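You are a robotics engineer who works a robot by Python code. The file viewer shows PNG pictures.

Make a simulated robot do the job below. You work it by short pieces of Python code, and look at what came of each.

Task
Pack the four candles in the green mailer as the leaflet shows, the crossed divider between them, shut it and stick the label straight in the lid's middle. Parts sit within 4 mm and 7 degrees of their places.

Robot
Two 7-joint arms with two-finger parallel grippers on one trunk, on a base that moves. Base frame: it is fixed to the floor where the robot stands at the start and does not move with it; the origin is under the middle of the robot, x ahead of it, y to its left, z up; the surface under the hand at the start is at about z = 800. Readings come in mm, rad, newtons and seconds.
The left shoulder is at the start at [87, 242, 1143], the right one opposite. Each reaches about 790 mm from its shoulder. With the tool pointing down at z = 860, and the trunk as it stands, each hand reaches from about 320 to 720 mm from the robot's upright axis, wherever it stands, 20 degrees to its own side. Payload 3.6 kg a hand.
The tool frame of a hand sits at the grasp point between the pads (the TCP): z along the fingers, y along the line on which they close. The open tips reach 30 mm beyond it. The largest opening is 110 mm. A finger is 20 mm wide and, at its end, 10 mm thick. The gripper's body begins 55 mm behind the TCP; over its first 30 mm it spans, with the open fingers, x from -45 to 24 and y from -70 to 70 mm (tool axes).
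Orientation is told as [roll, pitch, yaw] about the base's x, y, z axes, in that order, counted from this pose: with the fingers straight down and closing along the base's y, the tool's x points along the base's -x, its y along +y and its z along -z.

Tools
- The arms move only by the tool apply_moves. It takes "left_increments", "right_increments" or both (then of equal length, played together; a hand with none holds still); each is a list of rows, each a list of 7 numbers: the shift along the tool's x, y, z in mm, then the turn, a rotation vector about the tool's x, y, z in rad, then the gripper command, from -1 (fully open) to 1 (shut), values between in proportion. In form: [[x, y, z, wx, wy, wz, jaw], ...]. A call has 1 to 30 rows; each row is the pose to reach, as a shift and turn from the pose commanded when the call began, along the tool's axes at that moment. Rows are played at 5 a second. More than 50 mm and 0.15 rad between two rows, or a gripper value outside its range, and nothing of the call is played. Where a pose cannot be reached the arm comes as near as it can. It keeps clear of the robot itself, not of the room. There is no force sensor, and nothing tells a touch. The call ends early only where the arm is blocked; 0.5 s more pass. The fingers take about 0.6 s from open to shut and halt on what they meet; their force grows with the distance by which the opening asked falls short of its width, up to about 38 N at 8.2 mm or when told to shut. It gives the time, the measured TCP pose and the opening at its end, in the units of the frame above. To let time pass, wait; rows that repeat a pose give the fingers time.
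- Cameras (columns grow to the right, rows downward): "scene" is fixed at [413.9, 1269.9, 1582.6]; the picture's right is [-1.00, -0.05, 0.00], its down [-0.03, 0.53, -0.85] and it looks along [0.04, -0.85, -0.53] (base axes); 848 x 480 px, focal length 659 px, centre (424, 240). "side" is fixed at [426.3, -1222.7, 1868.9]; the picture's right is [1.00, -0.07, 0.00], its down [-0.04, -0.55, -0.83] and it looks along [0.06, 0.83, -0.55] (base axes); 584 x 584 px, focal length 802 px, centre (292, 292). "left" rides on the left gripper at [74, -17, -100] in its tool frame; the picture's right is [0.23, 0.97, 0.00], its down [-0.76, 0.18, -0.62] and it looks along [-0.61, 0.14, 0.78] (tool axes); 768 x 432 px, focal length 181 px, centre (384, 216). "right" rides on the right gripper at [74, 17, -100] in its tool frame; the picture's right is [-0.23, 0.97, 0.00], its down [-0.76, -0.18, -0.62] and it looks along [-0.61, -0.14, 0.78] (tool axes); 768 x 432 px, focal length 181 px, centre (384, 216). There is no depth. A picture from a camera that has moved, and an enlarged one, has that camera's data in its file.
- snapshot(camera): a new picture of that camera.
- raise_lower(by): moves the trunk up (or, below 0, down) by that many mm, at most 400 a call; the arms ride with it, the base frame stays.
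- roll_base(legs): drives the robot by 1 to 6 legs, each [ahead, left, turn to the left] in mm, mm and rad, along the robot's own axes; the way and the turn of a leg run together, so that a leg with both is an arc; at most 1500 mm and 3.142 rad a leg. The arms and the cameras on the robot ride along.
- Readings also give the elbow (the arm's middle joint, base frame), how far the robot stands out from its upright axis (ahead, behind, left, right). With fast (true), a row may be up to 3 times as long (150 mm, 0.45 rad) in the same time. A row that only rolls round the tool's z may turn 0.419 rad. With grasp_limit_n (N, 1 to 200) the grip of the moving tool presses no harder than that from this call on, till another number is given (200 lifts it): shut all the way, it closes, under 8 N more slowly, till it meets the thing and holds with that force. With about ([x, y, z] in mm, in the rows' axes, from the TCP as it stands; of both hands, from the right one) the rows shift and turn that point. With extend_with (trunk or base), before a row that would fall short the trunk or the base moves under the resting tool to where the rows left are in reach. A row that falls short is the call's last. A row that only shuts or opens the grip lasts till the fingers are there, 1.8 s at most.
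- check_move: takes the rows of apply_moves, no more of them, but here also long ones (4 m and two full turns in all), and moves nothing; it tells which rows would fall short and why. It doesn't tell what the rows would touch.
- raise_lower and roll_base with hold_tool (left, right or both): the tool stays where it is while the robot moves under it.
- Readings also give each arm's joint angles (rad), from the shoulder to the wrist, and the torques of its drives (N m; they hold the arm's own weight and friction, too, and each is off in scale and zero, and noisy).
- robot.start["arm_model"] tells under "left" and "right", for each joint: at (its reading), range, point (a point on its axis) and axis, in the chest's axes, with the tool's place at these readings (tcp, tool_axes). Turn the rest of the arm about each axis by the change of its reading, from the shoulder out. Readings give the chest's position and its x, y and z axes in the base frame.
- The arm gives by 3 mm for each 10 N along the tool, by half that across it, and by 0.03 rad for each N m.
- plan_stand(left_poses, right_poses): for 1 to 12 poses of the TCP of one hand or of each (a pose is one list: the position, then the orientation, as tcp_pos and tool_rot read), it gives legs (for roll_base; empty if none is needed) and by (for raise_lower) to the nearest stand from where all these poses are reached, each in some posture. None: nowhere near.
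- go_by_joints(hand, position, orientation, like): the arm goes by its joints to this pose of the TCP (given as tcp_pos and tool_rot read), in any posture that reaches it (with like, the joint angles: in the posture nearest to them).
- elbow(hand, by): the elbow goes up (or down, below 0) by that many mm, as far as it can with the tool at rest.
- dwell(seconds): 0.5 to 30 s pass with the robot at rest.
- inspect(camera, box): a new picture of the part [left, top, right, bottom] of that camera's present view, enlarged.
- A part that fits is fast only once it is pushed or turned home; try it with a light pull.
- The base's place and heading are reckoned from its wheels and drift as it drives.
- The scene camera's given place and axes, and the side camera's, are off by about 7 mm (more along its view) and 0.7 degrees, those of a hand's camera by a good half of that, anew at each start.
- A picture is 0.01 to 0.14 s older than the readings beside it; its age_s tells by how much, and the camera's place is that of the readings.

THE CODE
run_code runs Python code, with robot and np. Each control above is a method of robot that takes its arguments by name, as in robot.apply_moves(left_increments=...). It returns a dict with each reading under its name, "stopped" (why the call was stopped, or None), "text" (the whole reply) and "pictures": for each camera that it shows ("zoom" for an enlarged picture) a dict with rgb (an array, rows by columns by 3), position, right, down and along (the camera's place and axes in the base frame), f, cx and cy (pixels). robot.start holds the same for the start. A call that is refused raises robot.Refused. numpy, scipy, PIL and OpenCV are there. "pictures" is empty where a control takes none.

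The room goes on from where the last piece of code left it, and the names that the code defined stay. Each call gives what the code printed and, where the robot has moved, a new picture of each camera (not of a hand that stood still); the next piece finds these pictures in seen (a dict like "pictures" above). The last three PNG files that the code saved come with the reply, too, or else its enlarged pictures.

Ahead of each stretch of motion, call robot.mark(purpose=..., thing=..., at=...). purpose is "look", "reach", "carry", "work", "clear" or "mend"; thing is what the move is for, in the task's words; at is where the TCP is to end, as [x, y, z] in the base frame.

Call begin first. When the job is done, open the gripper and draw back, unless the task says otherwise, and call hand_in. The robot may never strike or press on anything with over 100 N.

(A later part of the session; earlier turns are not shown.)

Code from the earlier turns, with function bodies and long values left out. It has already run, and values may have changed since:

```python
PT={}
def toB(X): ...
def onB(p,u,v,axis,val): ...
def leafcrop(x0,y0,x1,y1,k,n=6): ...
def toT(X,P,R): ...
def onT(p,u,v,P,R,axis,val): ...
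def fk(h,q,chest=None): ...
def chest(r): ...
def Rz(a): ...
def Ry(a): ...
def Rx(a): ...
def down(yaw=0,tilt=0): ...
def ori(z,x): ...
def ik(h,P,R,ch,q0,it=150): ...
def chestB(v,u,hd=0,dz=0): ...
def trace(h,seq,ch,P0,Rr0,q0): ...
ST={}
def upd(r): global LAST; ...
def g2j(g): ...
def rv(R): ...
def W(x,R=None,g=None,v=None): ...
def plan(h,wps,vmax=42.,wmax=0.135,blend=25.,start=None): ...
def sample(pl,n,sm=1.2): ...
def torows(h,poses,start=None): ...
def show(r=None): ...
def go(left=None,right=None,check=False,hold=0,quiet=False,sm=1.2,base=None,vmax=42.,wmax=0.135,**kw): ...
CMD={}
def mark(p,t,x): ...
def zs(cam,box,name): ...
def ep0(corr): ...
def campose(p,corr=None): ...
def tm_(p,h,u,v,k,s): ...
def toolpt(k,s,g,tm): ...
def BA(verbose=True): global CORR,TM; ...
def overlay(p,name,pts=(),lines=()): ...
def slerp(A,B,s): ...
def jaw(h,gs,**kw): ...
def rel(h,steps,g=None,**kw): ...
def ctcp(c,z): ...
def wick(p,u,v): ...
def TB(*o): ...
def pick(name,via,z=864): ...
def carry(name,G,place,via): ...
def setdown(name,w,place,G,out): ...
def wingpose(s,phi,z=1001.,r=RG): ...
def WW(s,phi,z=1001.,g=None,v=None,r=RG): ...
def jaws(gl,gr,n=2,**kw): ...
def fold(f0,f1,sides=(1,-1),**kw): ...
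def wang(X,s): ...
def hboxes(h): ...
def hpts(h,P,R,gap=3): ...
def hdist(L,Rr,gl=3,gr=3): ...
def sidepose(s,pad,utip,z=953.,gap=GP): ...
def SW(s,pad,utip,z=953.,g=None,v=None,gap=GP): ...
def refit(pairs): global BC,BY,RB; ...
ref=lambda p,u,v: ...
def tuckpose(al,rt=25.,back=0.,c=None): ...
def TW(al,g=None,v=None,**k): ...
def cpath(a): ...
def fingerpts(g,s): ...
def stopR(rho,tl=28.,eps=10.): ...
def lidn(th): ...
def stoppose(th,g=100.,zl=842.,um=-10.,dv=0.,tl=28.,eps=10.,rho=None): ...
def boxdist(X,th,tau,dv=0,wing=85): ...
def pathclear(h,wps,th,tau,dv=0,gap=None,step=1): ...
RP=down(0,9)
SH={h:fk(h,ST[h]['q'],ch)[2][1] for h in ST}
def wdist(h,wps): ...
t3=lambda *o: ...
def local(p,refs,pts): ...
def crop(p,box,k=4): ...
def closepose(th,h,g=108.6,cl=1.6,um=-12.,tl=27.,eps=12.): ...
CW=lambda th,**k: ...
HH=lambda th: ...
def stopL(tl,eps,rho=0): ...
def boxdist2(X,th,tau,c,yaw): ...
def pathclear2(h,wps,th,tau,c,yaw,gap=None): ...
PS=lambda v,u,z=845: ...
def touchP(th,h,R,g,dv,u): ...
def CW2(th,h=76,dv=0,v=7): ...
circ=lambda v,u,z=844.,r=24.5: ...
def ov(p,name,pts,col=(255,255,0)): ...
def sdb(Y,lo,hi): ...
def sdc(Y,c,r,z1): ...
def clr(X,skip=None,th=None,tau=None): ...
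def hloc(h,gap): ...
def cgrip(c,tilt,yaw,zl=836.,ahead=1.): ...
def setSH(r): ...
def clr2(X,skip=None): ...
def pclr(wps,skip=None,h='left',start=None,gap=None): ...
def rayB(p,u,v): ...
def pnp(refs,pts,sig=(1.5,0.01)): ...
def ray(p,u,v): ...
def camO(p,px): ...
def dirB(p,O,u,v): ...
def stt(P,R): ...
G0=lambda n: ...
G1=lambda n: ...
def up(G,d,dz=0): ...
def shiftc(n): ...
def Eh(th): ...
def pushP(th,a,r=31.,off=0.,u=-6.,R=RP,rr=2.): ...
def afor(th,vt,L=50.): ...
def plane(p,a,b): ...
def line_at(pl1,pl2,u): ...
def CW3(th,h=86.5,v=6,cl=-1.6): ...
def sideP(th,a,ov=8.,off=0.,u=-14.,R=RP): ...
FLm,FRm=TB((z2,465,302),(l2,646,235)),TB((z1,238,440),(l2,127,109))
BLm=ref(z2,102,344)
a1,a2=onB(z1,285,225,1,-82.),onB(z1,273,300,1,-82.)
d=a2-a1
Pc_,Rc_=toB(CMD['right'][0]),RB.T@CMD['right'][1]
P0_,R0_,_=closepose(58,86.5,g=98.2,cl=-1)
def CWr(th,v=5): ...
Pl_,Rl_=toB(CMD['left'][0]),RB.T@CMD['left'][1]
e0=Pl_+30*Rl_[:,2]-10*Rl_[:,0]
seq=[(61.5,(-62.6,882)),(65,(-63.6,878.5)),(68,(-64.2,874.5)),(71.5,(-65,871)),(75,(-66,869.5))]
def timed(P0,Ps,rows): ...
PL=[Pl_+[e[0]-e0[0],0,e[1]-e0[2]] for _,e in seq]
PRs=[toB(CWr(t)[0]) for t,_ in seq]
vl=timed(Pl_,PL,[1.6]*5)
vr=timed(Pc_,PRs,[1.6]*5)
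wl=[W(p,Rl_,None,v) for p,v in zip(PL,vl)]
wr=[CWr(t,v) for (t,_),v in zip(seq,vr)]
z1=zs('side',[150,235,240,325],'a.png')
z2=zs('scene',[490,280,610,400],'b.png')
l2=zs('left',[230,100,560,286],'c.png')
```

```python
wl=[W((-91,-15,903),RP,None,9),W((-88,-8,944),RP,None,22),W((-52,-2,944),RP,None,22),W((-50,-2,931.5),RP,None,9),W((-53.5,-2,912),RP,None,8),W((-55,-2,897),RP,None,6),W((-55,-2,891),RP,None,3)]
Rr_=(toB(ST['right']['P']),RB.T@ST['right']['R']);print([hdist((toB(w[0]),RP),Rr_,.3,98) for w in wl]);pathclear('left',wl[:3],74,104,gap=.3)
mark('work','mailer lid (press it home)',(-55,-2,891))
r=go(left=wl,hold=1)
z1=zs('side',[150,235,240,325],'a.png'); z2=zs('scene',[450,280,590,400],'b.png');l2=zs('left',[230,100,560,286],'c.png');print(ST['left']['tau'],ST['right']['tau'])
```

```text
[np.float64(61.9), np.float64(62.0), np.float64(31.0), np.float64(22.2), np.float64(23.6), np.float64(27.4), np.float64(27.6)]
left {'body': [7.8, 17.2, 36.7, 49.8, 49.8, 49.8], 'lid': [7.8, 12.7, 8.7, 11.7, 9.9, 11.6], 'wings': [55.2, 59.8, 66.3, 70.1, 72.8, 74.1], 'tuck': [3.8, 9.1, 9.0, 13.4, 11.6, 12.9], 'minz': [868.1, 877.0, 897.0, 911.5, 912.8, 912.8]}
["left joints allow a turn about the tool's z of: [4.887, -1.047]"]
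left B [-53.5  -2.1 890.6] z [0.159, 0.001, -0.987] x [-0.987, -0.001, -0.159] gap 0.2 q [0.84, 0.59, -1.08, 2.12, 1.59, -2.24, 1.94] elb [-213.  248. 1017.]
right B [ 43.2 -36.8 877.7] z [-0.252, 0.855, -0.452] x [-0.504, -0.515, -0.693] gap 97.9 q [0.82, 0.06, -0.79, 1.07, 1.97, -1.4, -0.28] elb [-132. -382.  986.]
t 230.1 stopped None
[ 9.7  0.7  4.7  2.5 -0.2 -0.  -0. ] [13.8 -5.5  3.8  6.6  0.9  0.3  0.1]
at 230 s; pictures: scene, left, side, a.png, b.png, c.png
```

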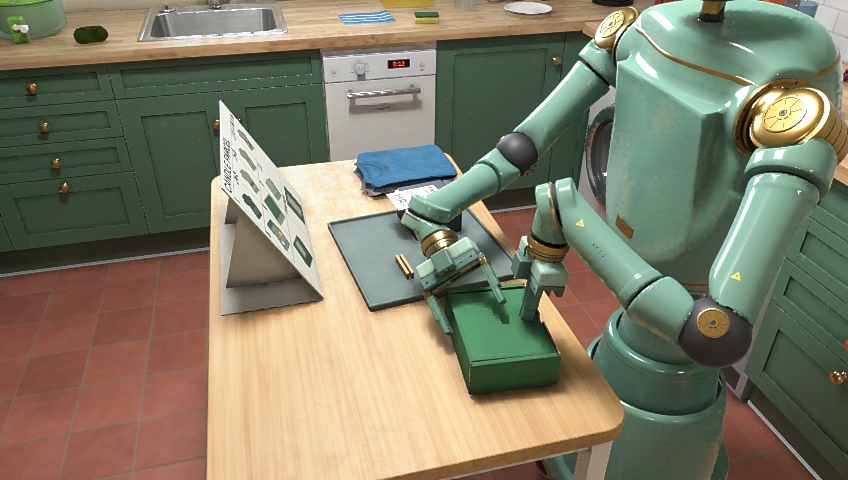

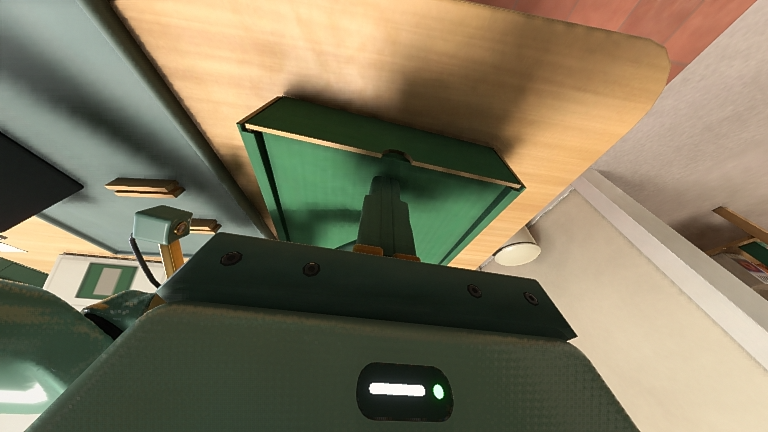

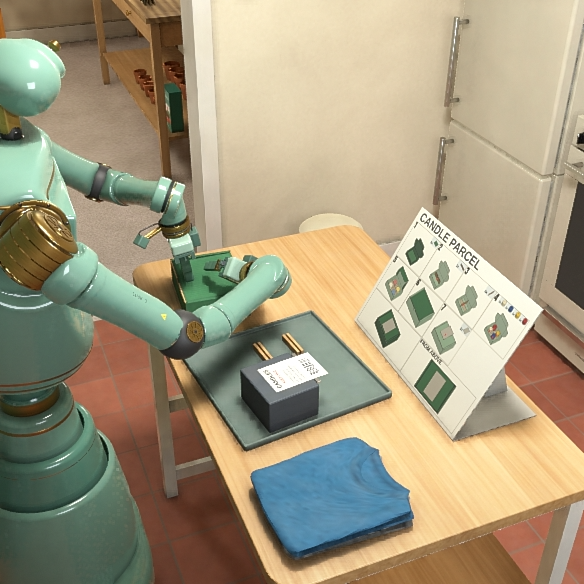

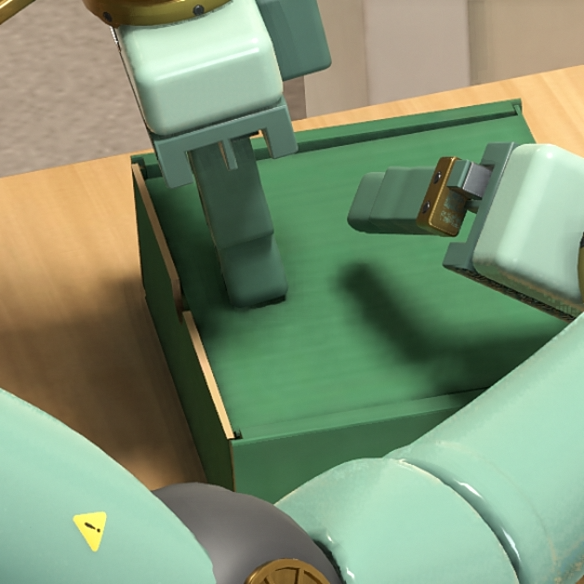

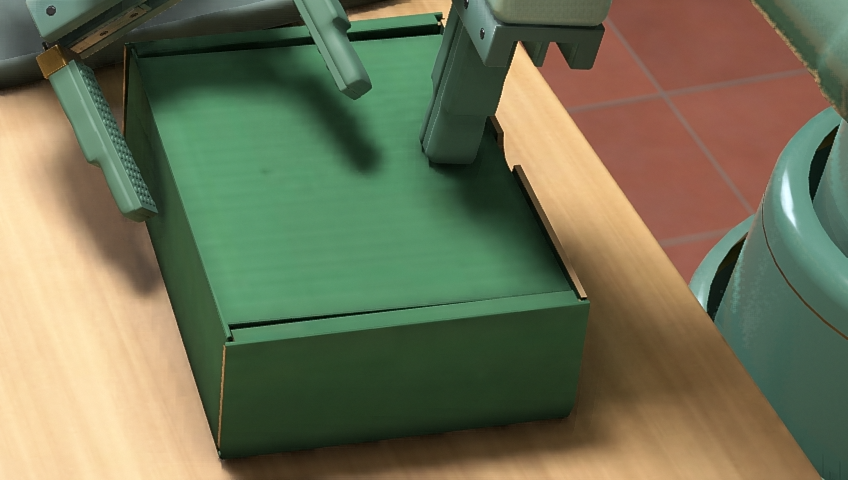

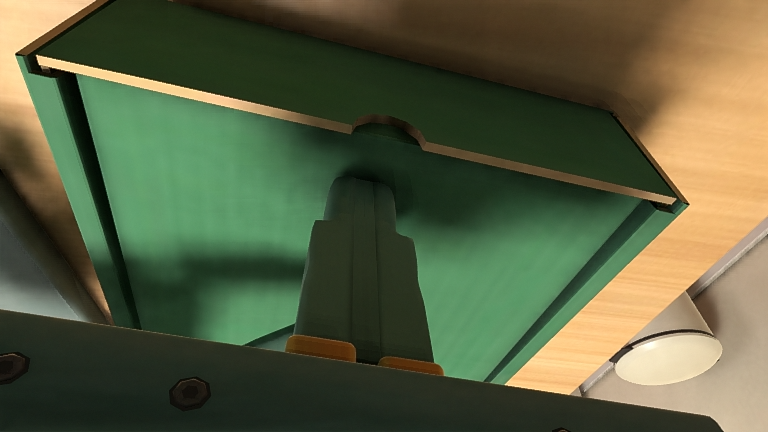

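```python
mark('clear','mailer lid',(-58,25,935))
r=go(left=[W((-55,-2,902),RP,None,6),W((-58,25,935),RP,None,22)])
z2=zs('scene',[440,280,580,400],'a.png');z1=zs('side',[220,310,360,450],'b.png');z3=zs('side',[350,280,530,445],'c.png')
```

```text
["left joints allow a turn about the tool's z of: [5.236, -1.047]"]
left B [-57.5  24.5 934.9] z [0.162, 0.001, -0.987] x [-0.987, -0.002, -0.162] gap 0.2 q [0.94, 0.69, -1.05, 2.22, 1.78, -2.3, 2.01] elb [-208.  278. 1048.]
right B [ 43.2 -36.7 877.7] z [-0.253, 0.856, -0.45] x [-0.504, -0.514, -0.694] gap 97.9 q [0.82, 0.06, -0.79, 1.07, 1.97, -1.4, -0.28] elb [-133. -378.  989.]
t 231.6 stopped None
at 232 s; pictures: scene, left, side, a.png, b.png, c.png
```

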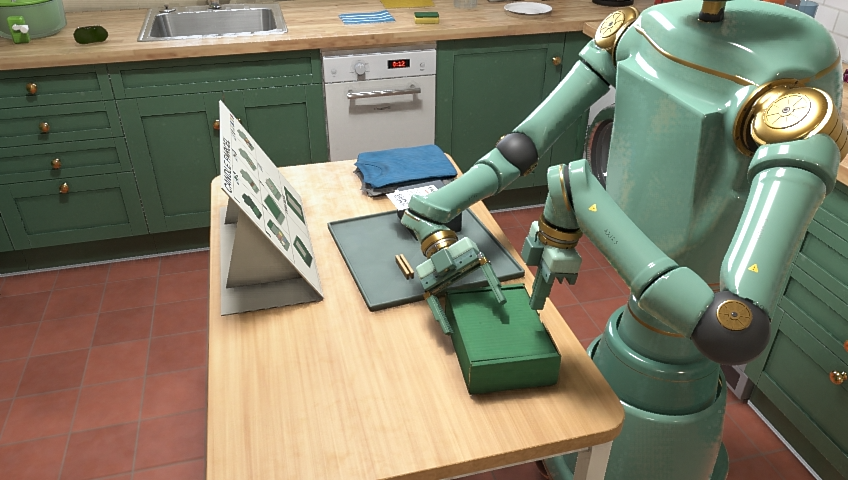

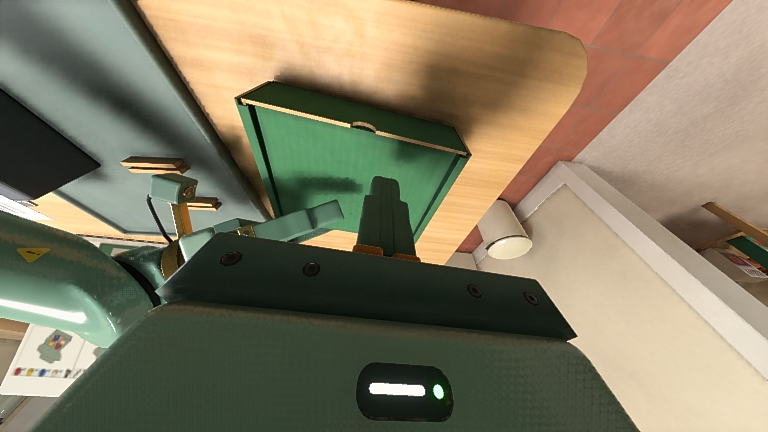

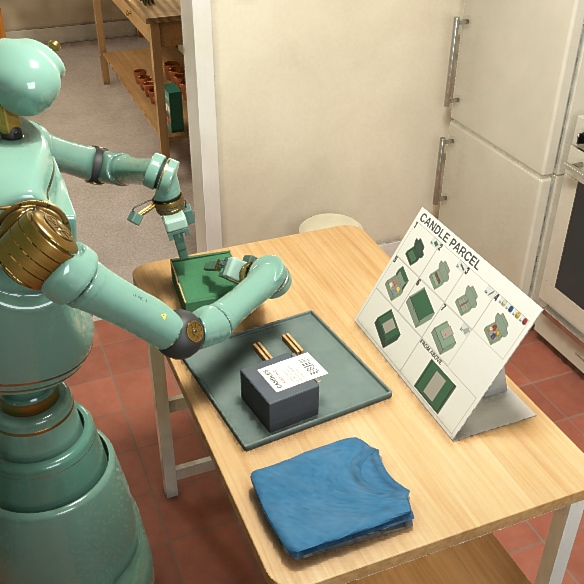

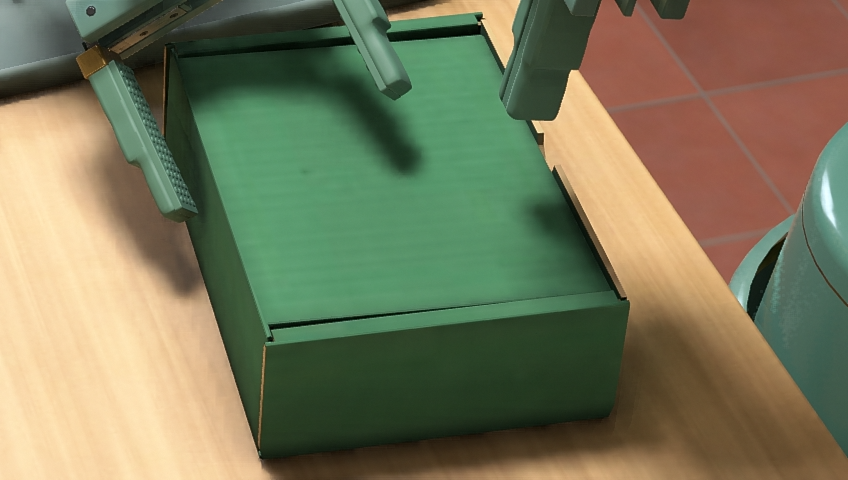

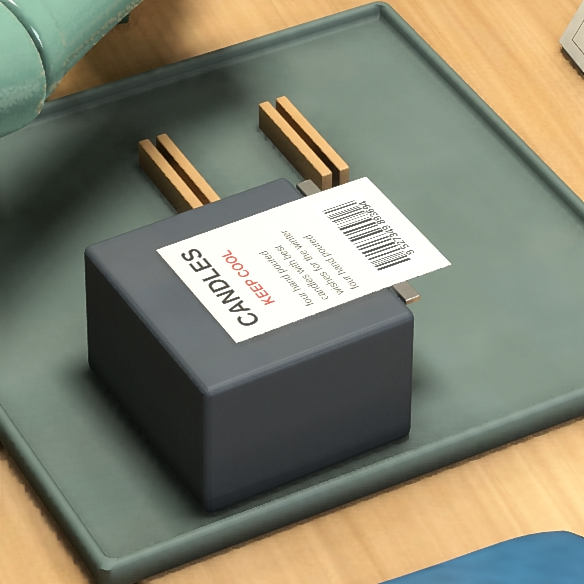

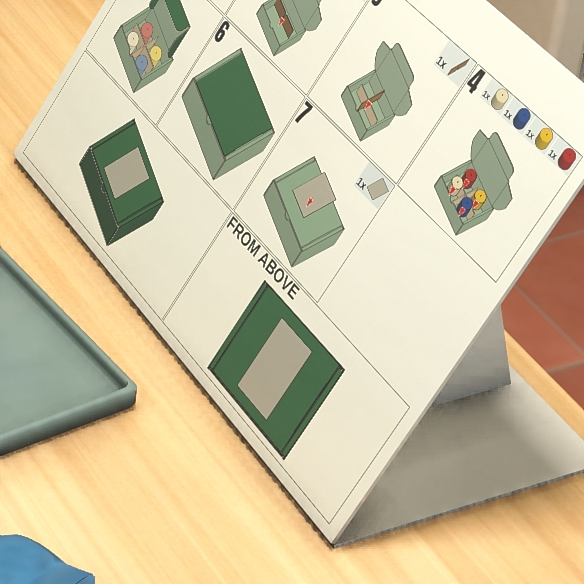

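```python
print('box',ref(z2,628,300),ref(z2,264,345),ref(z2,165,45),ref(z2,483,14))
for k in('lab1','lab2','lab3','lab4'): print(k,toB(PT[k]))
for n,px,z in(('l1',(452,265),883),('l2',(364,177),883),('l3',(156,249),883),('l4',(237,343),883),('plateR',(421,297),882),('plateR2',(408,303),882),('plateL',(310,180),882),('dispFR',(205,393),881),('dispBR',(413,310),881),('dispFL',(85,250),881),
  ('hA1',(260,103),823),('hA2',(349,170),823),('hA3',(286,96),823),('hB1',(139,142),823),('hB2',(166,134),823),('trayBL',(381,4),815),('trayFR',(108,572),815)):
    print(n,onB(z1,*px,2,z))
s=robot.snapshot(camera='side')['pictures']['side']
for px in((251,473),(300,447),(355,437),(379,448),(410,490),(412,515),(295,552)): print('shirt',px,onB(s,*px,2,835))
print('trayBR',onB(s,391,395,2,815),'trayFL',onB(s,181,349,2,815))
z3=zs('scene',[345,135,495,220],'a.png');z4=zs('left',[0,130,130,250],'b.png')
```

```text
box [-75.3  98.7 863.2] [ 73.3  99.8 863.2] [ 73.7 -96.8 863.2] [-74.9 -96.  863.2]
lab1 [ 138.5 -441.4  882.8]
lab2 [ 121.8 -367.7  882.6]
lab3 [  11.1 -393.2  883.3]
lab4 [  28.3 -467.2  883.2]
l1 [ 138.7 -442.5  883. ]
l2 [ 120.1 -368.   883. ]
l3 [  10.8 -392.3  883. ]
l4 [  28.3 -467.   883. ]
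plateR [ 118.  -459.1  882. ]
plateR2 [ 111.  -461.4  882. ]
plateL [  95.1 -361.6  882. ]
dispFR [   6.2 -493.   881. ]
dispBR [ 112.  -465.6  881. ]
dispFL [ -20.4 -381.2  881. ]
hA1 [ 112.2 -218.9  823. ]
hA2 [ 139.4 -286.7  823. ]
hA3 [ 127.  -216.8  823. ]
hB1 [  43.1 -233.5  823. ]
hB2 [  58.1 -230.9  823. ]
trayBL [ 204.9 -139.7  815. ]
trayFR [ -46.9 -522.1  815. ]
Traceback (most recent call last):
  File "code165", line 7, in <module>
    for px in((251,473),(300,447),(355,437),(379,448),(410,490),(412,515),(295,552)): print('shirt',px,onB(s,*px,2,835))
                                                                                                       ~~~^^^^^^^^^^^^^
  File "code10", line 17, in onB
    o,d=ray(p,u,v);o=toB(o);d=d@RB
        ~~~^^^^^^^
  File "code129", line 2, in ray
    o,R=campose(p); d=R@np.array([(u-p['cx'])/p['f'],(v-p['cy'])/p['f'],1]); return o,d/np.linalg.norm(d)
        ~~~~~~~^^^
  File "code18", line 6, in campose
    k=(corr or CORR)[p['cam']]
                     ~^^^^^^^
KeyError: 'cam'
at 232 s; pictures: none, as the robot has not moved
```

```python
s=robot.snapshot(camera='side')['pictures']['side'];s['cam']='side'
for px in((251,473),(300,447),(355,437),(379,448),(410,490),(412,515),(295,552)): print('shirt',px,onB(s,*px,2,835))
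print('trayBR',onB(s,391,395,2,815),'trayFL',onB(s,181,349,2,815))
z3=zs('scene',[345,135,495,220],'a.png');z4=zs('left',[0,130,130,250],'b.png');z5=zs('side',[240,420,430,580],'c.png')
```

```text
shirt (251, 473) [ -58.6 -605.8  835. ]
shirt (300, 447) [  41.9 -569.7  835. ]
shirt (355, 437) [ 146.1 -574.   835. ]
shirt (379, 448) [ 177.5 -612.9  835. ]
shirt (410, 490) [ 190. -721.  835.]
shirt (412, 515) [ 170.9 -771.9  835. ]
shirt (295, 552) [ -34.8 -787.3  835. ]
trayBR [ 265.5 -463.5  815. ] trayFL [-107.2 -196.1  815. ]
at 232 s; pictures: a.png, b.png, c.png
```

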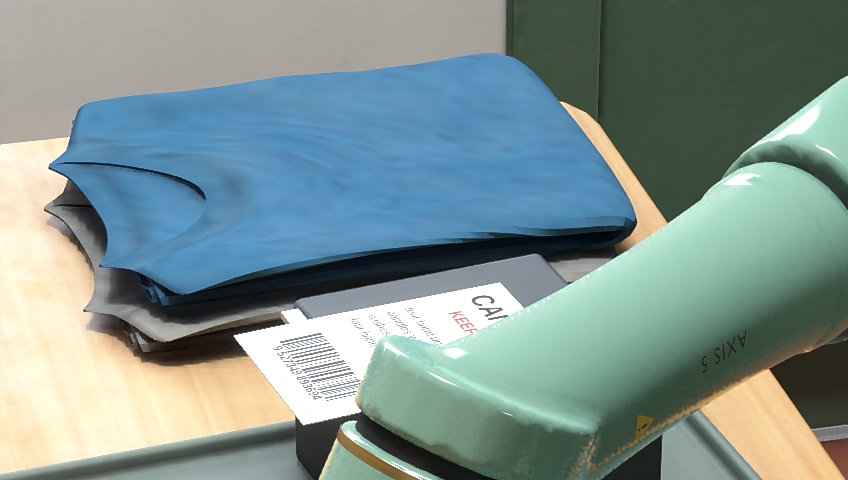

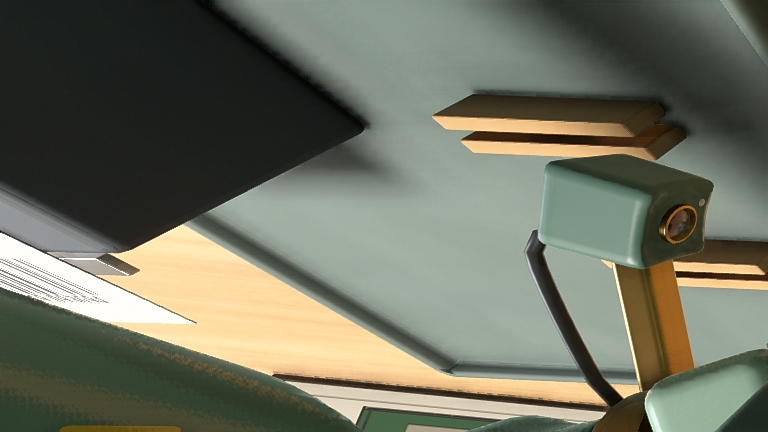

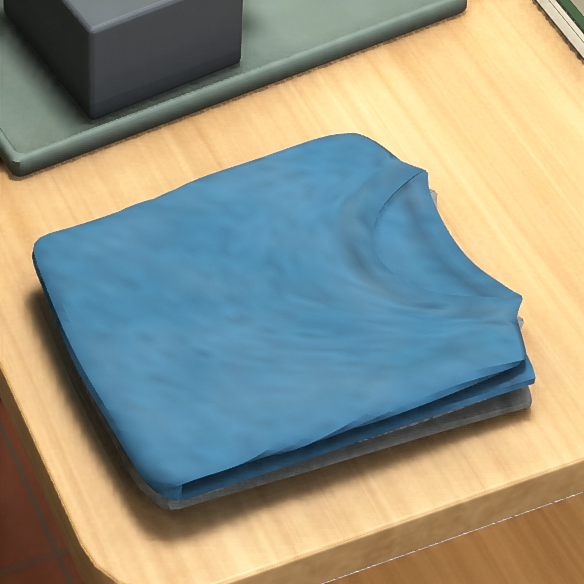

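```python
refit([((-74,99),ref(z2,628,300)),((74,99),ref(z2,264,345)),((74,-99),ref(z2,165,45)+[0,-1,0]),((-74,-99),ref(z2,483,14)+[0,-1,0])])
LC=np.array([toB(PT[k]) for k in('lab1','lab2','lab3','lab4')]);LC2=np.array([onB(z1,*px,2,883) for px in((452,265),(364,177),(156,249),(237,343))]);LC=(LC+LC2)/2
L0=LC.mean(0);eL=(LC[0]+LC[1]-LC[2]-LC[3])/2;eL[2]=0;LLEN=np.linalg.norm(eL);eL/=LLEN;eT=np.array([-eL[1],eL[0],0]);LY=np.degrees(np.arctan2(eL[1],eL[0]));print(L0,LY,LLEN,[(round((c-L0)@eL,1),round((c-L0)@eT,1)) for c in LC])
def pinR(tilt,yaw=None,roll=0):
    yaw=LY if yaw is None else yaw;t=np.radians(tilt)
    return Rz(yaw)@Ry(-roll)@ori(np.array([0,-np.cos(t),-np.sin(t)]),(-1,0,0))
def LP(s,t,z): return L0*[1,1,0]+s*eL+t*eT+[0,0,z]
def leanR(a,tl=6): return Rx(a)@down(0,tl)
print(pinR(4).round(2),leanR(40).round(2),toB(SH['left']),toB(SH['right']))
Pr=toB(ST['right']['P']);Rr_=RB.T@ST['right']['R']
wr=[W(Pr+[7,-8,8],Rr_,None,10),W((45,-105,965),slerp(Rr_,leanR(42),.25),None,35),W((-45,-290,1020),slerp(Rr_,leanR(42),.8),30),W((-115,-410,1030),leanR(42),0)]
wl=[W((-50,20,975),RP,None,10),W((-5,-90,1010),slerp(RP,pinR(12),.5),None,30),W((45,-235,1005),pinR(12),26,30)]
pathclear('right',wr,90,90);wdist('right',wr);wdist('left',wl)
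pl={h:plan(h,w) for h,w in(('left',wl),('right',wr))};n=int(np.ceil(max(p[0][-1] for p in pl.values())+1.2))
print([float(hdist((toB(a[0]),RB.T@a[1]),(toB(b[0]),RB.T@b[1]),(1-a[2])*55+.1,(1-b[2])*55+.1)) for a,b in zip(sample(pl['left'],n),sample(pl['right'],n))])
go(left=wl,right=wr,check=True)
```

```text
shift [-0.8  0.9] turn 0.09 res [[-0.3, -1.1], [0.3, -0.2], [0.3, 0.2], [-0.3, 1.2]]
[  74.9 -418.5  883. ] 12.710235674819712 112.89715665215087 [(np.float64(56.8), np.float64(-38.1)), (np.float64(56.1), np.float64(38.1)), (np.float64(-56.7), np.float64(38.2)), (np.float64(-56.2), np.float64(-38.2))]
[[-1.  -0.   0.2]
 [-0.2  0.1 -1. ]
 [ 0.  -1.  -0.1]] [[-1.   0.   0.1]
 [ 0.1  0.8  0.6]
 [-0.1  0.6 -0.8]] [-391.3   81.1 1213.4] [-350.3 -400.2 1213.4]
right {'body': [0.1, 3.5, 1.8, 21.1, 43.9, 73.7, 109.6, 146.5, 182.5, 214.7, 243.7, 275.2, 308.4, 323.7], 'lid': [15.0, 13.2, 2.9, 21.0, 46.9, 80.6, 117.8, 155.0, 191.1, 222.4, 252.1, 284.3, 318.0, 333.5], 'wings': [26.4, 38.7, 41.4, 41.0, 53.2, 77.7, 114.0, 151.1, 187.1, 219.1, 248.6, 280.7, 314.3, 329.8], 'tuck': [61.3, 70.4, 89.2, 112.5, 131.4, 138.5, 149.9, 171.8, 198.2, 228.1, 257.8, 290.2, 324.0, 339.5], 'minz': [826.6, 836.0, 858.2, 883.6, 906.0, 920.6, 934.7, 949.4, 964.5, 978.3, 986.0, 992.0, 997.8, 1000.4]}
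[545, 539, 515, 488, 459, 423, 388, 355, 326, 302, 282, 268, 260, 258]
[322, 321, 321, 321, 323, 329, 336, 343, 351, 360, 372, 386, 402, 421, 441, 450]
[40.7, 46.0, 52.2, 61.2, 60.9, 58.8, 65.2, 72.9, 79.1, 86.7, 95.7, 108.4, 126.3, 148.2, 172.3, 183.5]
16 rows: every row is in reach
at 232 s; pictures: scene, side
```

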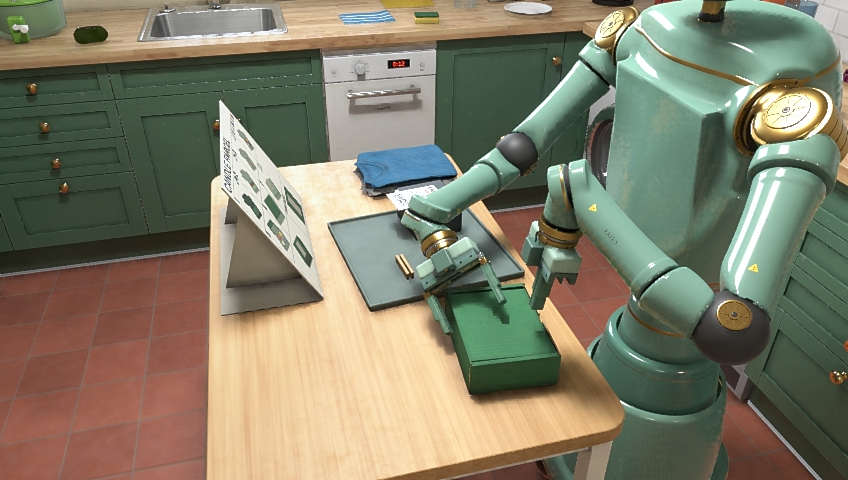

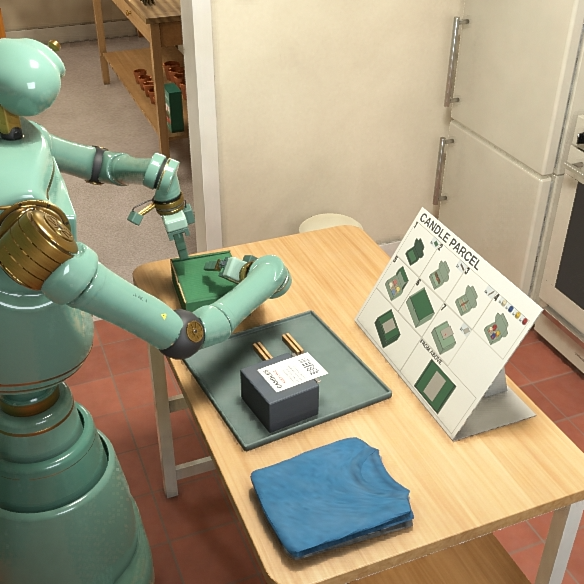

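```python
wr=[W(Pr+[11,-8,8],Rr_,None,10),W((60,-100,965),slerp(Rr_,leanR(42),.2),None,35),W((-30,-290,1020),slerp(Rr_,leanR(42),.8),30),W((-95,-415,1030),leanR(42),0)]
wl=[W((-52,22,980),RP,None,10),W((-5,-90,1015),slerp(RP,pinR(12),.5),None,30),W((70,-270,1010),pinR(12),26,30)]
pathclear('right',wr,90,90)
mark('reach','label',(70,-270,940))
r=go(left=wl,right=wr,quiet=True)
r=upd(robot.raise_lower(by=-70));setSH(r);show(r)
l2=zs('left',[250,60,520,212],'a.png')
```

```text
right {'body': [0.6, 6.7, 9.4, 20.5, 39.5, 57.0, 87.8, 122.5, 157.7, 191.8, 221.3, 249.5, 279.8, 311.5, 326.2], 'lid': [15.7, 18.2, 11.9, 20.9, 39.7, 61.8, 95.2, 130.8, 166.1, 199.6, 229.1, 258.0, 288.9, 321.2, 336.0], 'wings': [26.3, 35.4, 50.2, 50.0, 59.2, 67.5, 92.2, 127.0, 162.2, 196.4, 225.6, 254.1, 284.9, 317.3, 332.1], 'tuck': [61.5, 69.8, 85.8, 109.3, 132.2, 141.4, 148.6, 162.6, 182.8, 208.2, 235.5, 263.8, 294.8, 327.1, 342.0], 'minz': [826.1, 831.8, 849.8, 874.9, 899.2, 915.3, 927.8, 941.0, 954.7, 968.7, 980.5, 986.9, 992.6, 998.0, 1000.4]}
["left joints allow a turn about the tool's z of: [4.014, -1.92]", "right joints allow a turn about the tool's z of: [2.967, -3.665]"]
[-368.9   81.3 1142.7] [-327.9 -400.  1142.5]
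left B [  69.3 -269.9  940.7] z [0.213, -0.955, -0.206] x [-0.976, -0.22, 0.007] gap 25.7 q [0.79, 0.08, -0.81, 1.6, 1.55, -0.93, 1.08] elb [-174.  102.  897.]
right B [ -96.5 -416.   960.5] z [0.102, 0.666, -0.739] x [-0.995, 0.067, -0.076] gap 0.1 q [0.61, 1.93, -0.79, 2.45, 2.48, -0.72, 0.47] elb [-319. -698. 1231.]
t 237.8 stopped None
at 238 s; pictures: scene, right, left, side, a.png
```

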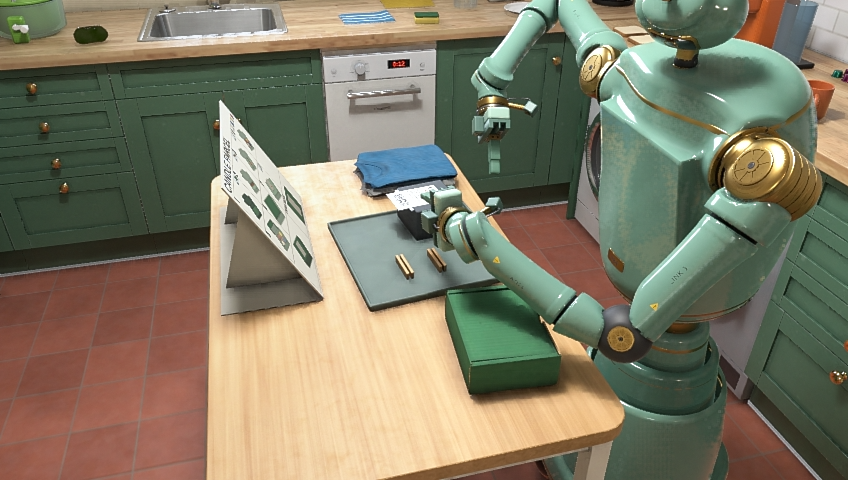

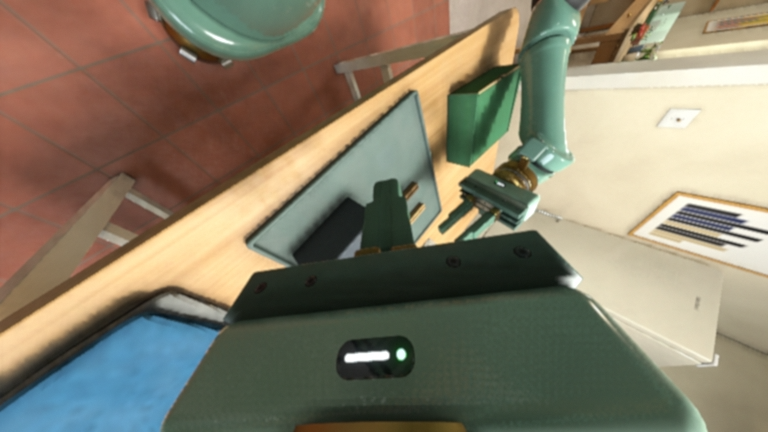

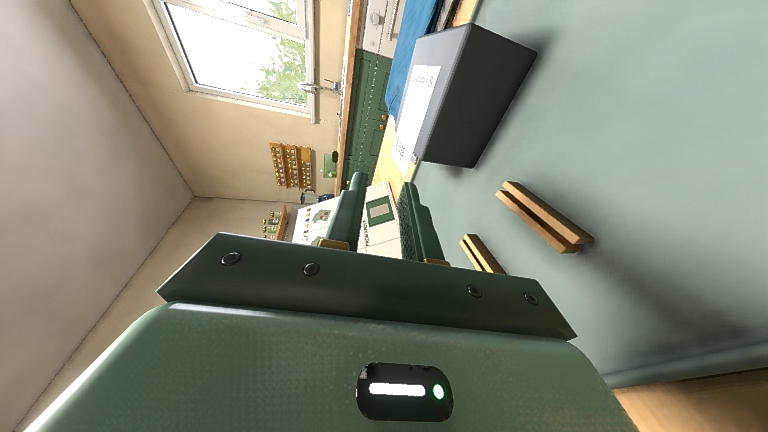

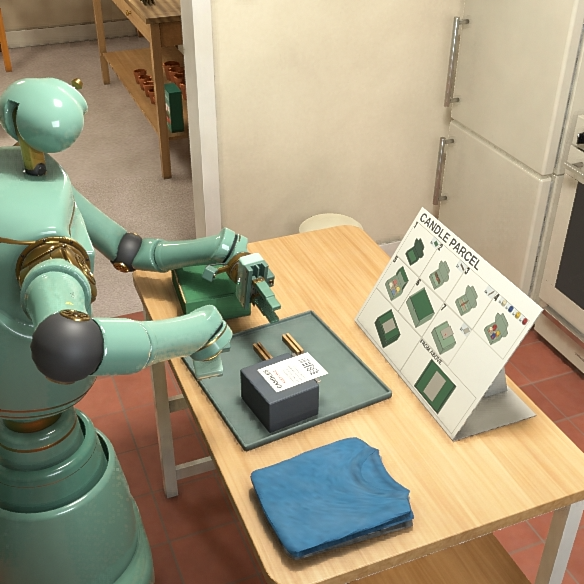

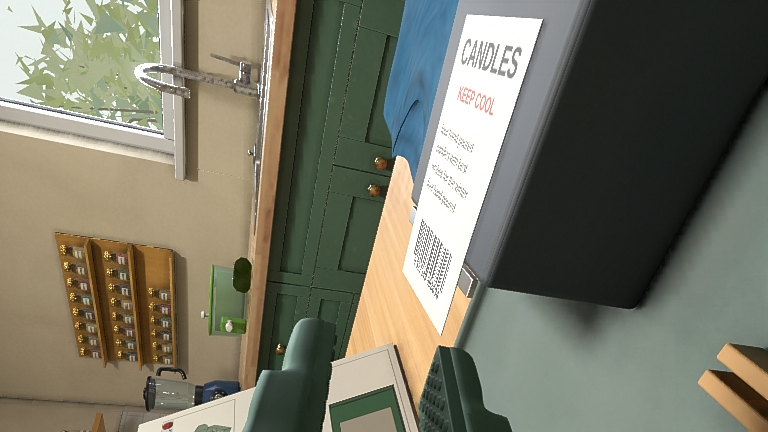

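```python
mark('reach','label',LP(48,76,888))
r=upd(robot.elbow(hand='left',by=170));show(r)
Ppre=LP(50,78,890);wl=[W(Ppre,pinR(9),None,16)]
r=go(left=wl,check=True)
```

```text
left B [  71.  -269.8  940.6] z [0.213, -0.955, -0.206] x [-0.976, -0.22, 0.009] gap 25.7 q [1.44, 0.3, -1.69, 1.59, 2.73, -0.1, 0.14] elb [ -84.  172. 1045.]
right B [ -94.  -415.2  958.9] z [0.107, 0.665, -0.739] x [-0.994, 0.07, -0.081] gap 0.1 q [0.61, 1.93, -0.8, 2.45, 2.47, -0.71, 0.46] elb [-319. -698. 1231.]
t 239.8 stopped None
7 rows: every row is in reach
at 240 s; pictures: scene, side
```

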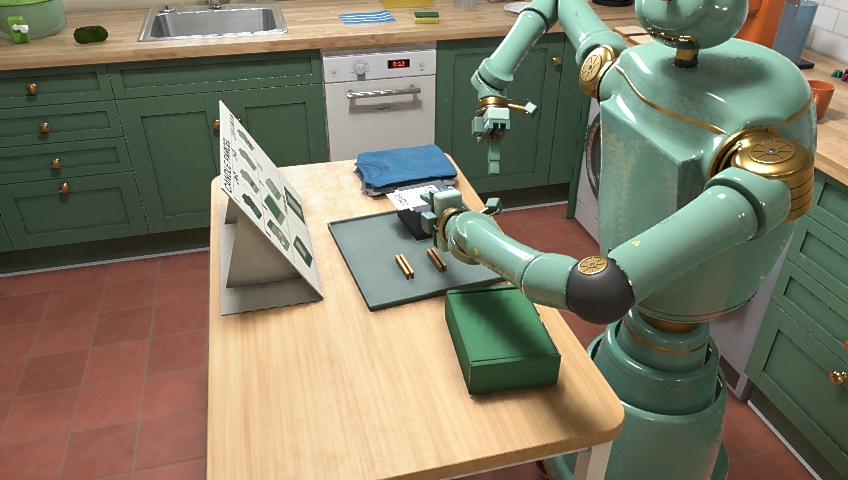

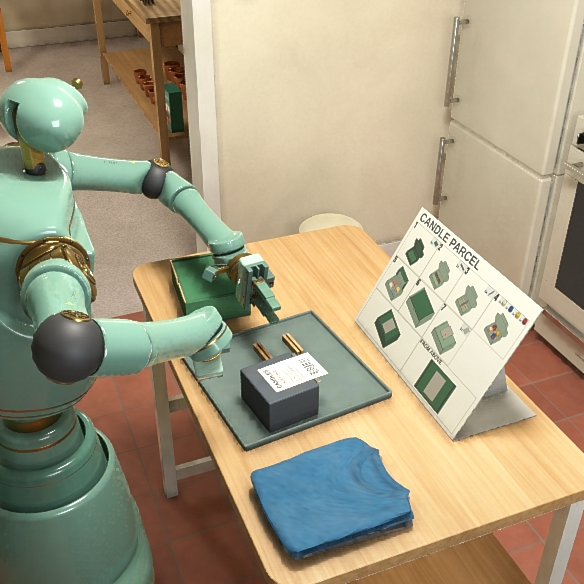

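```python
r=go(left=wl)
l2=zs('left',[290,100,470,201],'a.png');z1=zs('side',[250,300,350,400],'b.png')
```

```text
["left joints allow a turn about the tool's z of: [3.491, -2.967]"]
left B [ 106.4 -331.3  887.6] z [0.216, -0.963, -0.161] x [-0.976, -0.219, -0.002] gap 25.7 q [1.15, 0.01, -1.38, 1.13, 2.45, -0.4, 0.22] elb [-106.   77.  973.]
right B [ -94.1 -415.3  958.9] z [0.107, 0.664, -0.74] x [-0.994, 0.069, -0.082] gap 0.1 q [0.61, 1.92, -0.8, 2.45, 2.46, -0.71, 0.46] elb [-318. -700. 1234.]
t 241.6 stopped None
at 242 s; pictures: scene, left, side, a.png, b.png
```

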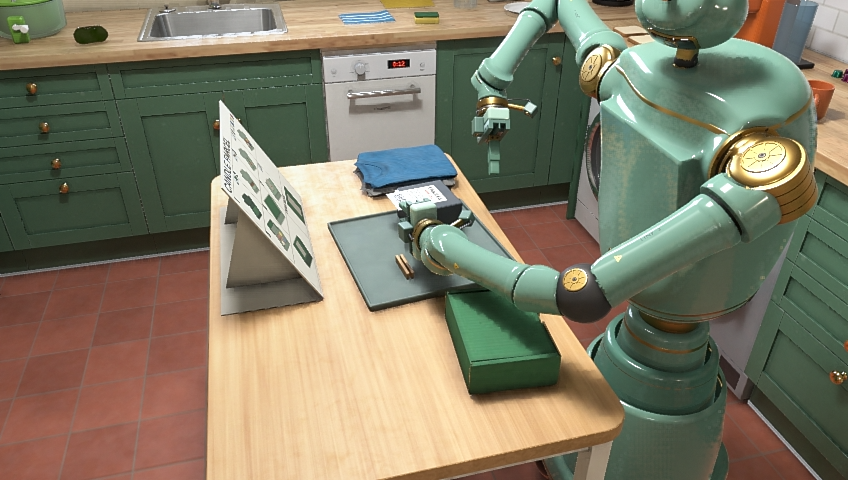

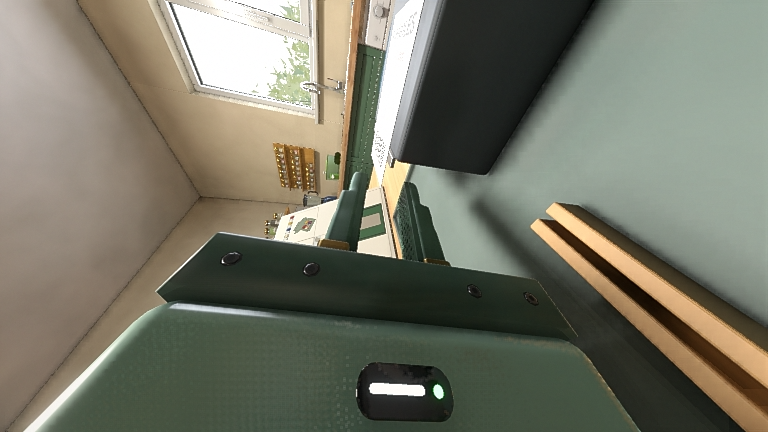

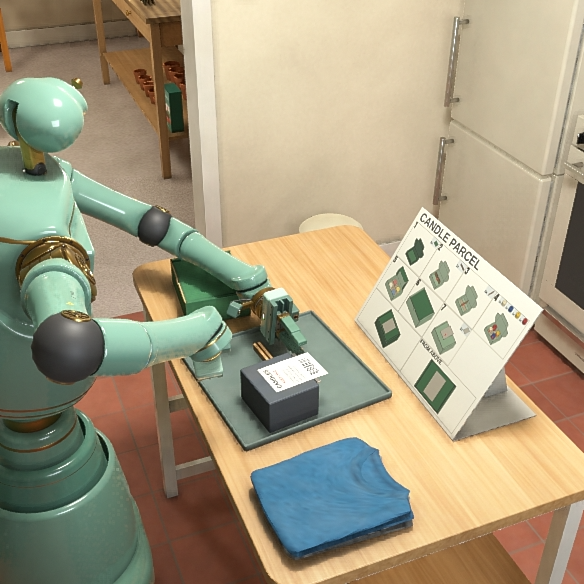

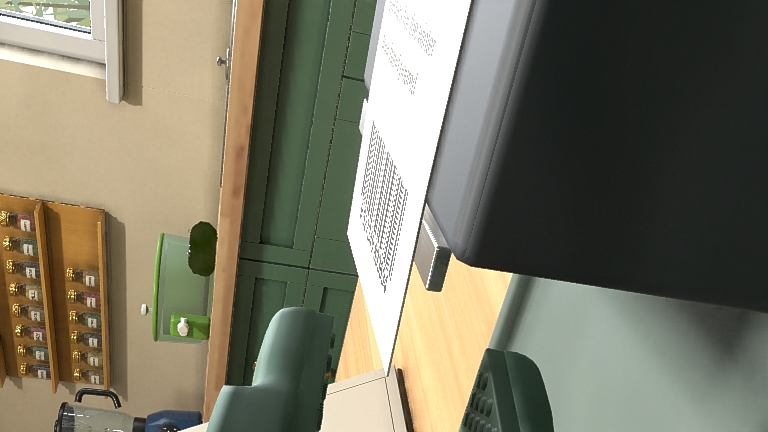

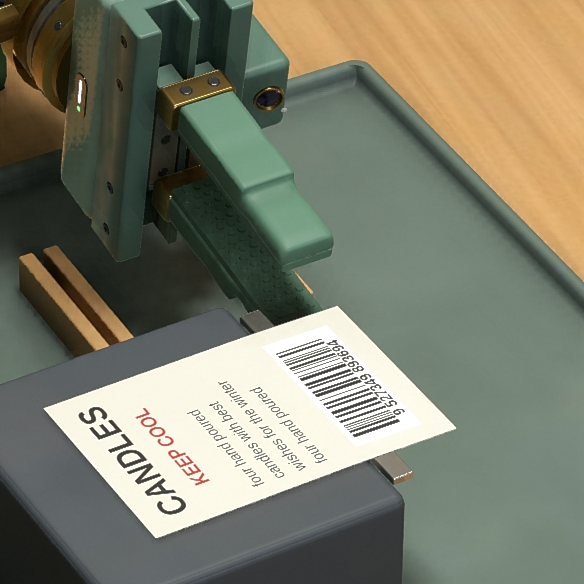

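```python
toL=lambda p:np.round([(np.array(p)-L0)@eL,(np.array(p)-L0)@eT,p[2]],1)
for n,a,b in(('near',(388,372),(335,306)),('far',(347,231),(456,429))):
    q=TB((l2,*a),(z1,*b));print(n,toL(q[0]),q[1])
for px in((335,306),(456,429),(44,407),(157,538),(260,311),(413,471)): print(toL(onB(z1,*px,2,883)))
P,R=toB(ST['left']['P']),RB.T@ST['left']['R']
print('upper tip corners model',toL(P+R@[-10,-22.8,30]),toL(P+R@[10,-22.8,30]),'seen',toL(onB(z1,334,240,2,(P+R@[0,-20,30])[2])),toL(onB(z1,279,259,2,(P+R@[0,-20,30])[2])))
# plate corner by hand camera, on its side face t=49.5
o,d=ray(l2,432,291);o=toB(o);d=d@RB;k=(49.5-(o-L0)@eT)/(d@eT);print('plate',toL(o+k*d))
o,d=ray(l2,388,372);o=toB(o);d=d@RB;k=(38.1-(o-L0)@eT)/(d@eT);print('corner',toL(o+k*d))
```

```text
near [ 55.   37.3 884. ] [0.2, 0.2]
far [ 56.4 -38.7 883.9] [0.5, 0.5]
[ 55.4  38.2 883. ]
[ 56.4 -38.2 883. ]
[-56.5  38.6 883. ]
[-56.  -37.9 883. ]
[ 31.7  48.3 883. ]
[ 32.8 -49.6 883. ]
upper tip corners model [ 59.8  44.9 905.3] [ 39.8  44.9 905.2] seen [ 60.7  48.4 902.5] [ 39.   48.3 902.5]
plate [ 31.6  49.5 883.3]
corner [ 54.6  38.1 884.4]
at 242 s; pictures: none, as the robot has not moved
```

```python
Ppin=LP(47.5,49,886)
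r=go(left=[W(LP(48,62,886.3),pinR(4),None,9),W(Ppin,pinR(3),None,6)],quiet=True);print(toL(toB(ST['left']['P'])),toL(Ppin))
jaw('left',[0,0],grasp_limit_n=200);show()
l2=zs('left',[290,100,470,201],'a.png');z1=zs('side',[250,310,350,410],'b.png');c1=zs('scene',[370,170,470,230],'c.png')
```

```text
["left joints allow a turn about the tool's z of: [3.316, -3.142]"]
[ 45.2  49.1 888.3] [ 47.5  49.  886. ]
left gap 0.0 [ 107.7 -360.6  888.3] None
left B [ 107.7 -360.6  888.3] z [0.215, -0.975, -0.051] x [-0.976, -0.216, -0.002] gap 0.0 q [1.01, -0.14, -1.14, 0.94, 2.44, -0.56, 0.06] elb [-132.   33.  945.]
right B [ -95.8 -414.7  960.6] z [0.108, 0.665, -0.739] x [-0.994, 0.07, -0.082] gap 0.1 q [0.61, 1.93, -0.8, 2.46, 2.47, -0.71, 0.46] elb [-318. -699. 1233.]
t 243.9 stopped None
at 244 s; pictures: scene, left, side, a.png, b.png, c.png
```

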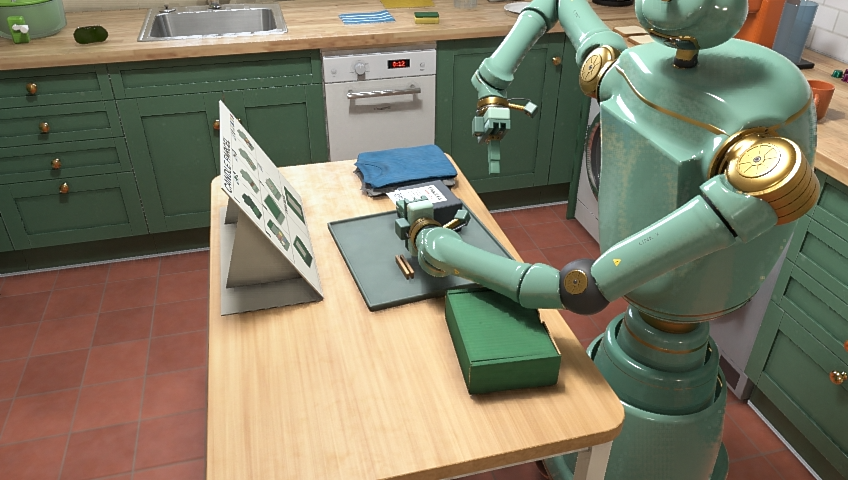

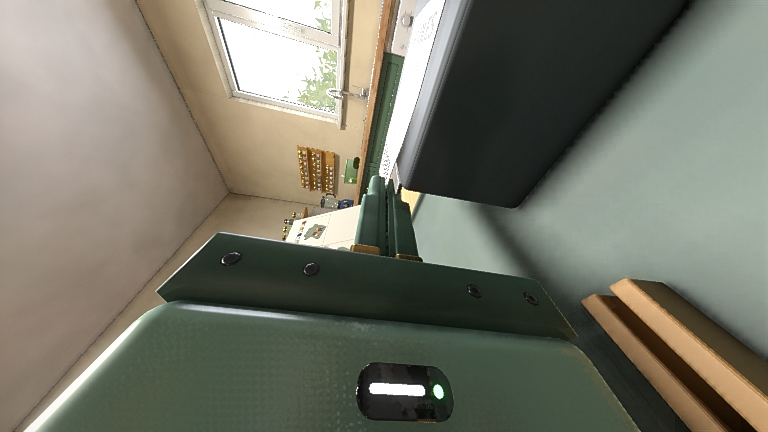

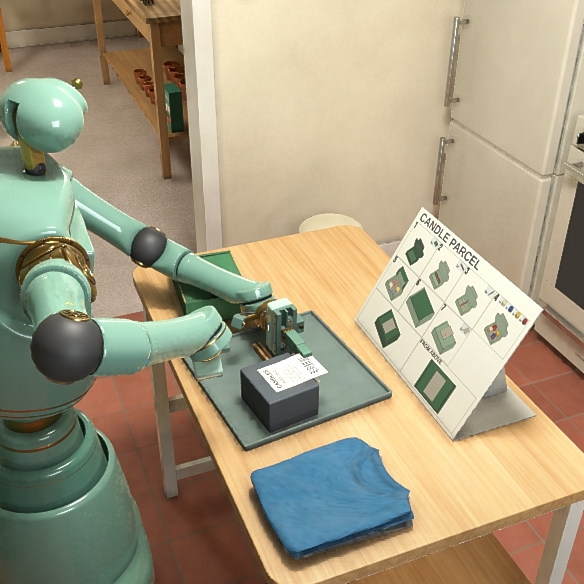

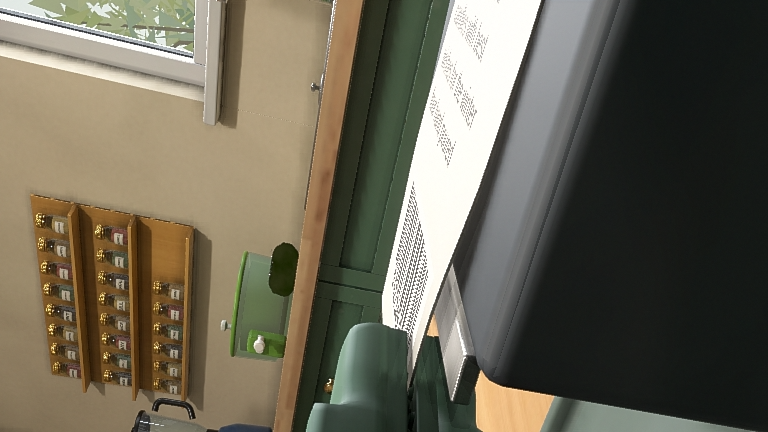

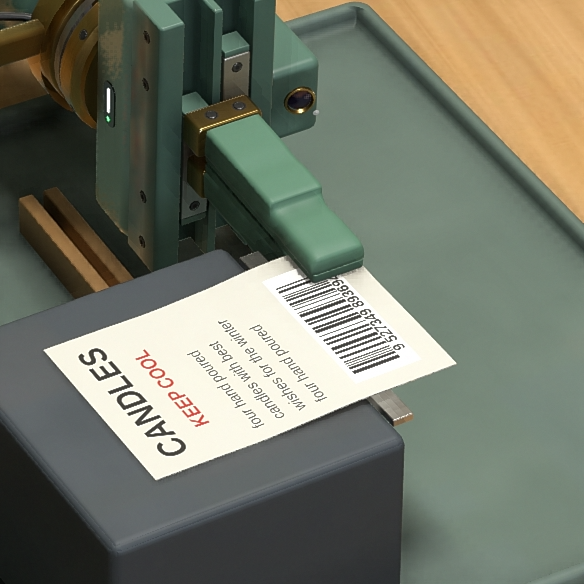

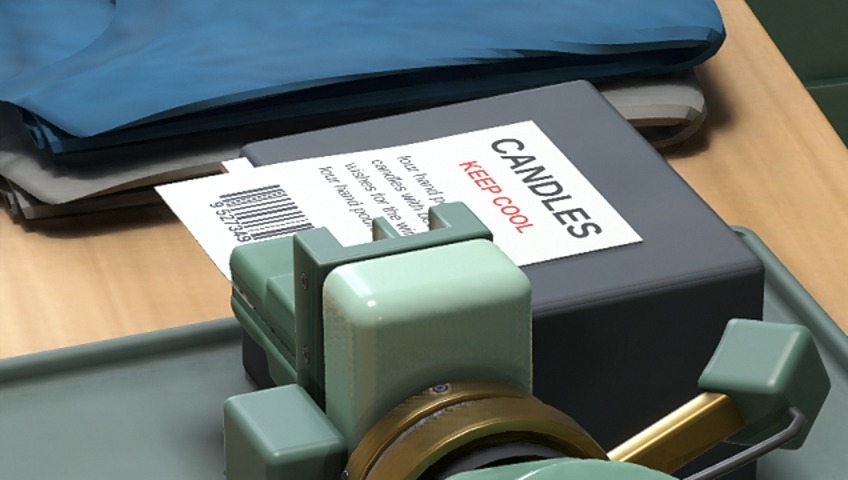

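```python
def peelW(h,roll,v=6,tilt=3): return W(LP(46.5-0.38*max(h-4,0),49,886+h),pinR(tilt,None,roll),None,v)
mark('work','label (peel it off the dispenser)',LP(22,49,955))
r=go(left=[peelW(8,7,4),peelW(18,13),peelW(30,19)])
l2=zs('left',[300,0,560,220],'a.png');z1=zs('side',[240,300,350,410],'b.png');c1=zs('scene',[370,160,480,230],'c.png')
```

```text
["left joints allow a turn about the tool's z of: [3.142, -3.491]"]
left B [ 101.  -361.4  914.8] z [0.242, -0.969, -0.046] x [-0.921, -0.214, -0.327] gap 0.0 q [1.02, -0.1, -1.17, 1.1, 2.25, -0.44, -0.08] elb [-129.   46.  945.]
right B [ -95.7 -414.7  960.5] z [0.108, 0.665, -0.739] x [-0.994, 0.07, -0.082] gap 0.1 q [0.61, 1.93, -0.8, 2.46, 2.47, -0.71, 0.46] elb [-318. -699. 1233.]
t 245.6 stopped None
at 246 s; pictures: scene, left, side, a.png, b.png, c.png
```

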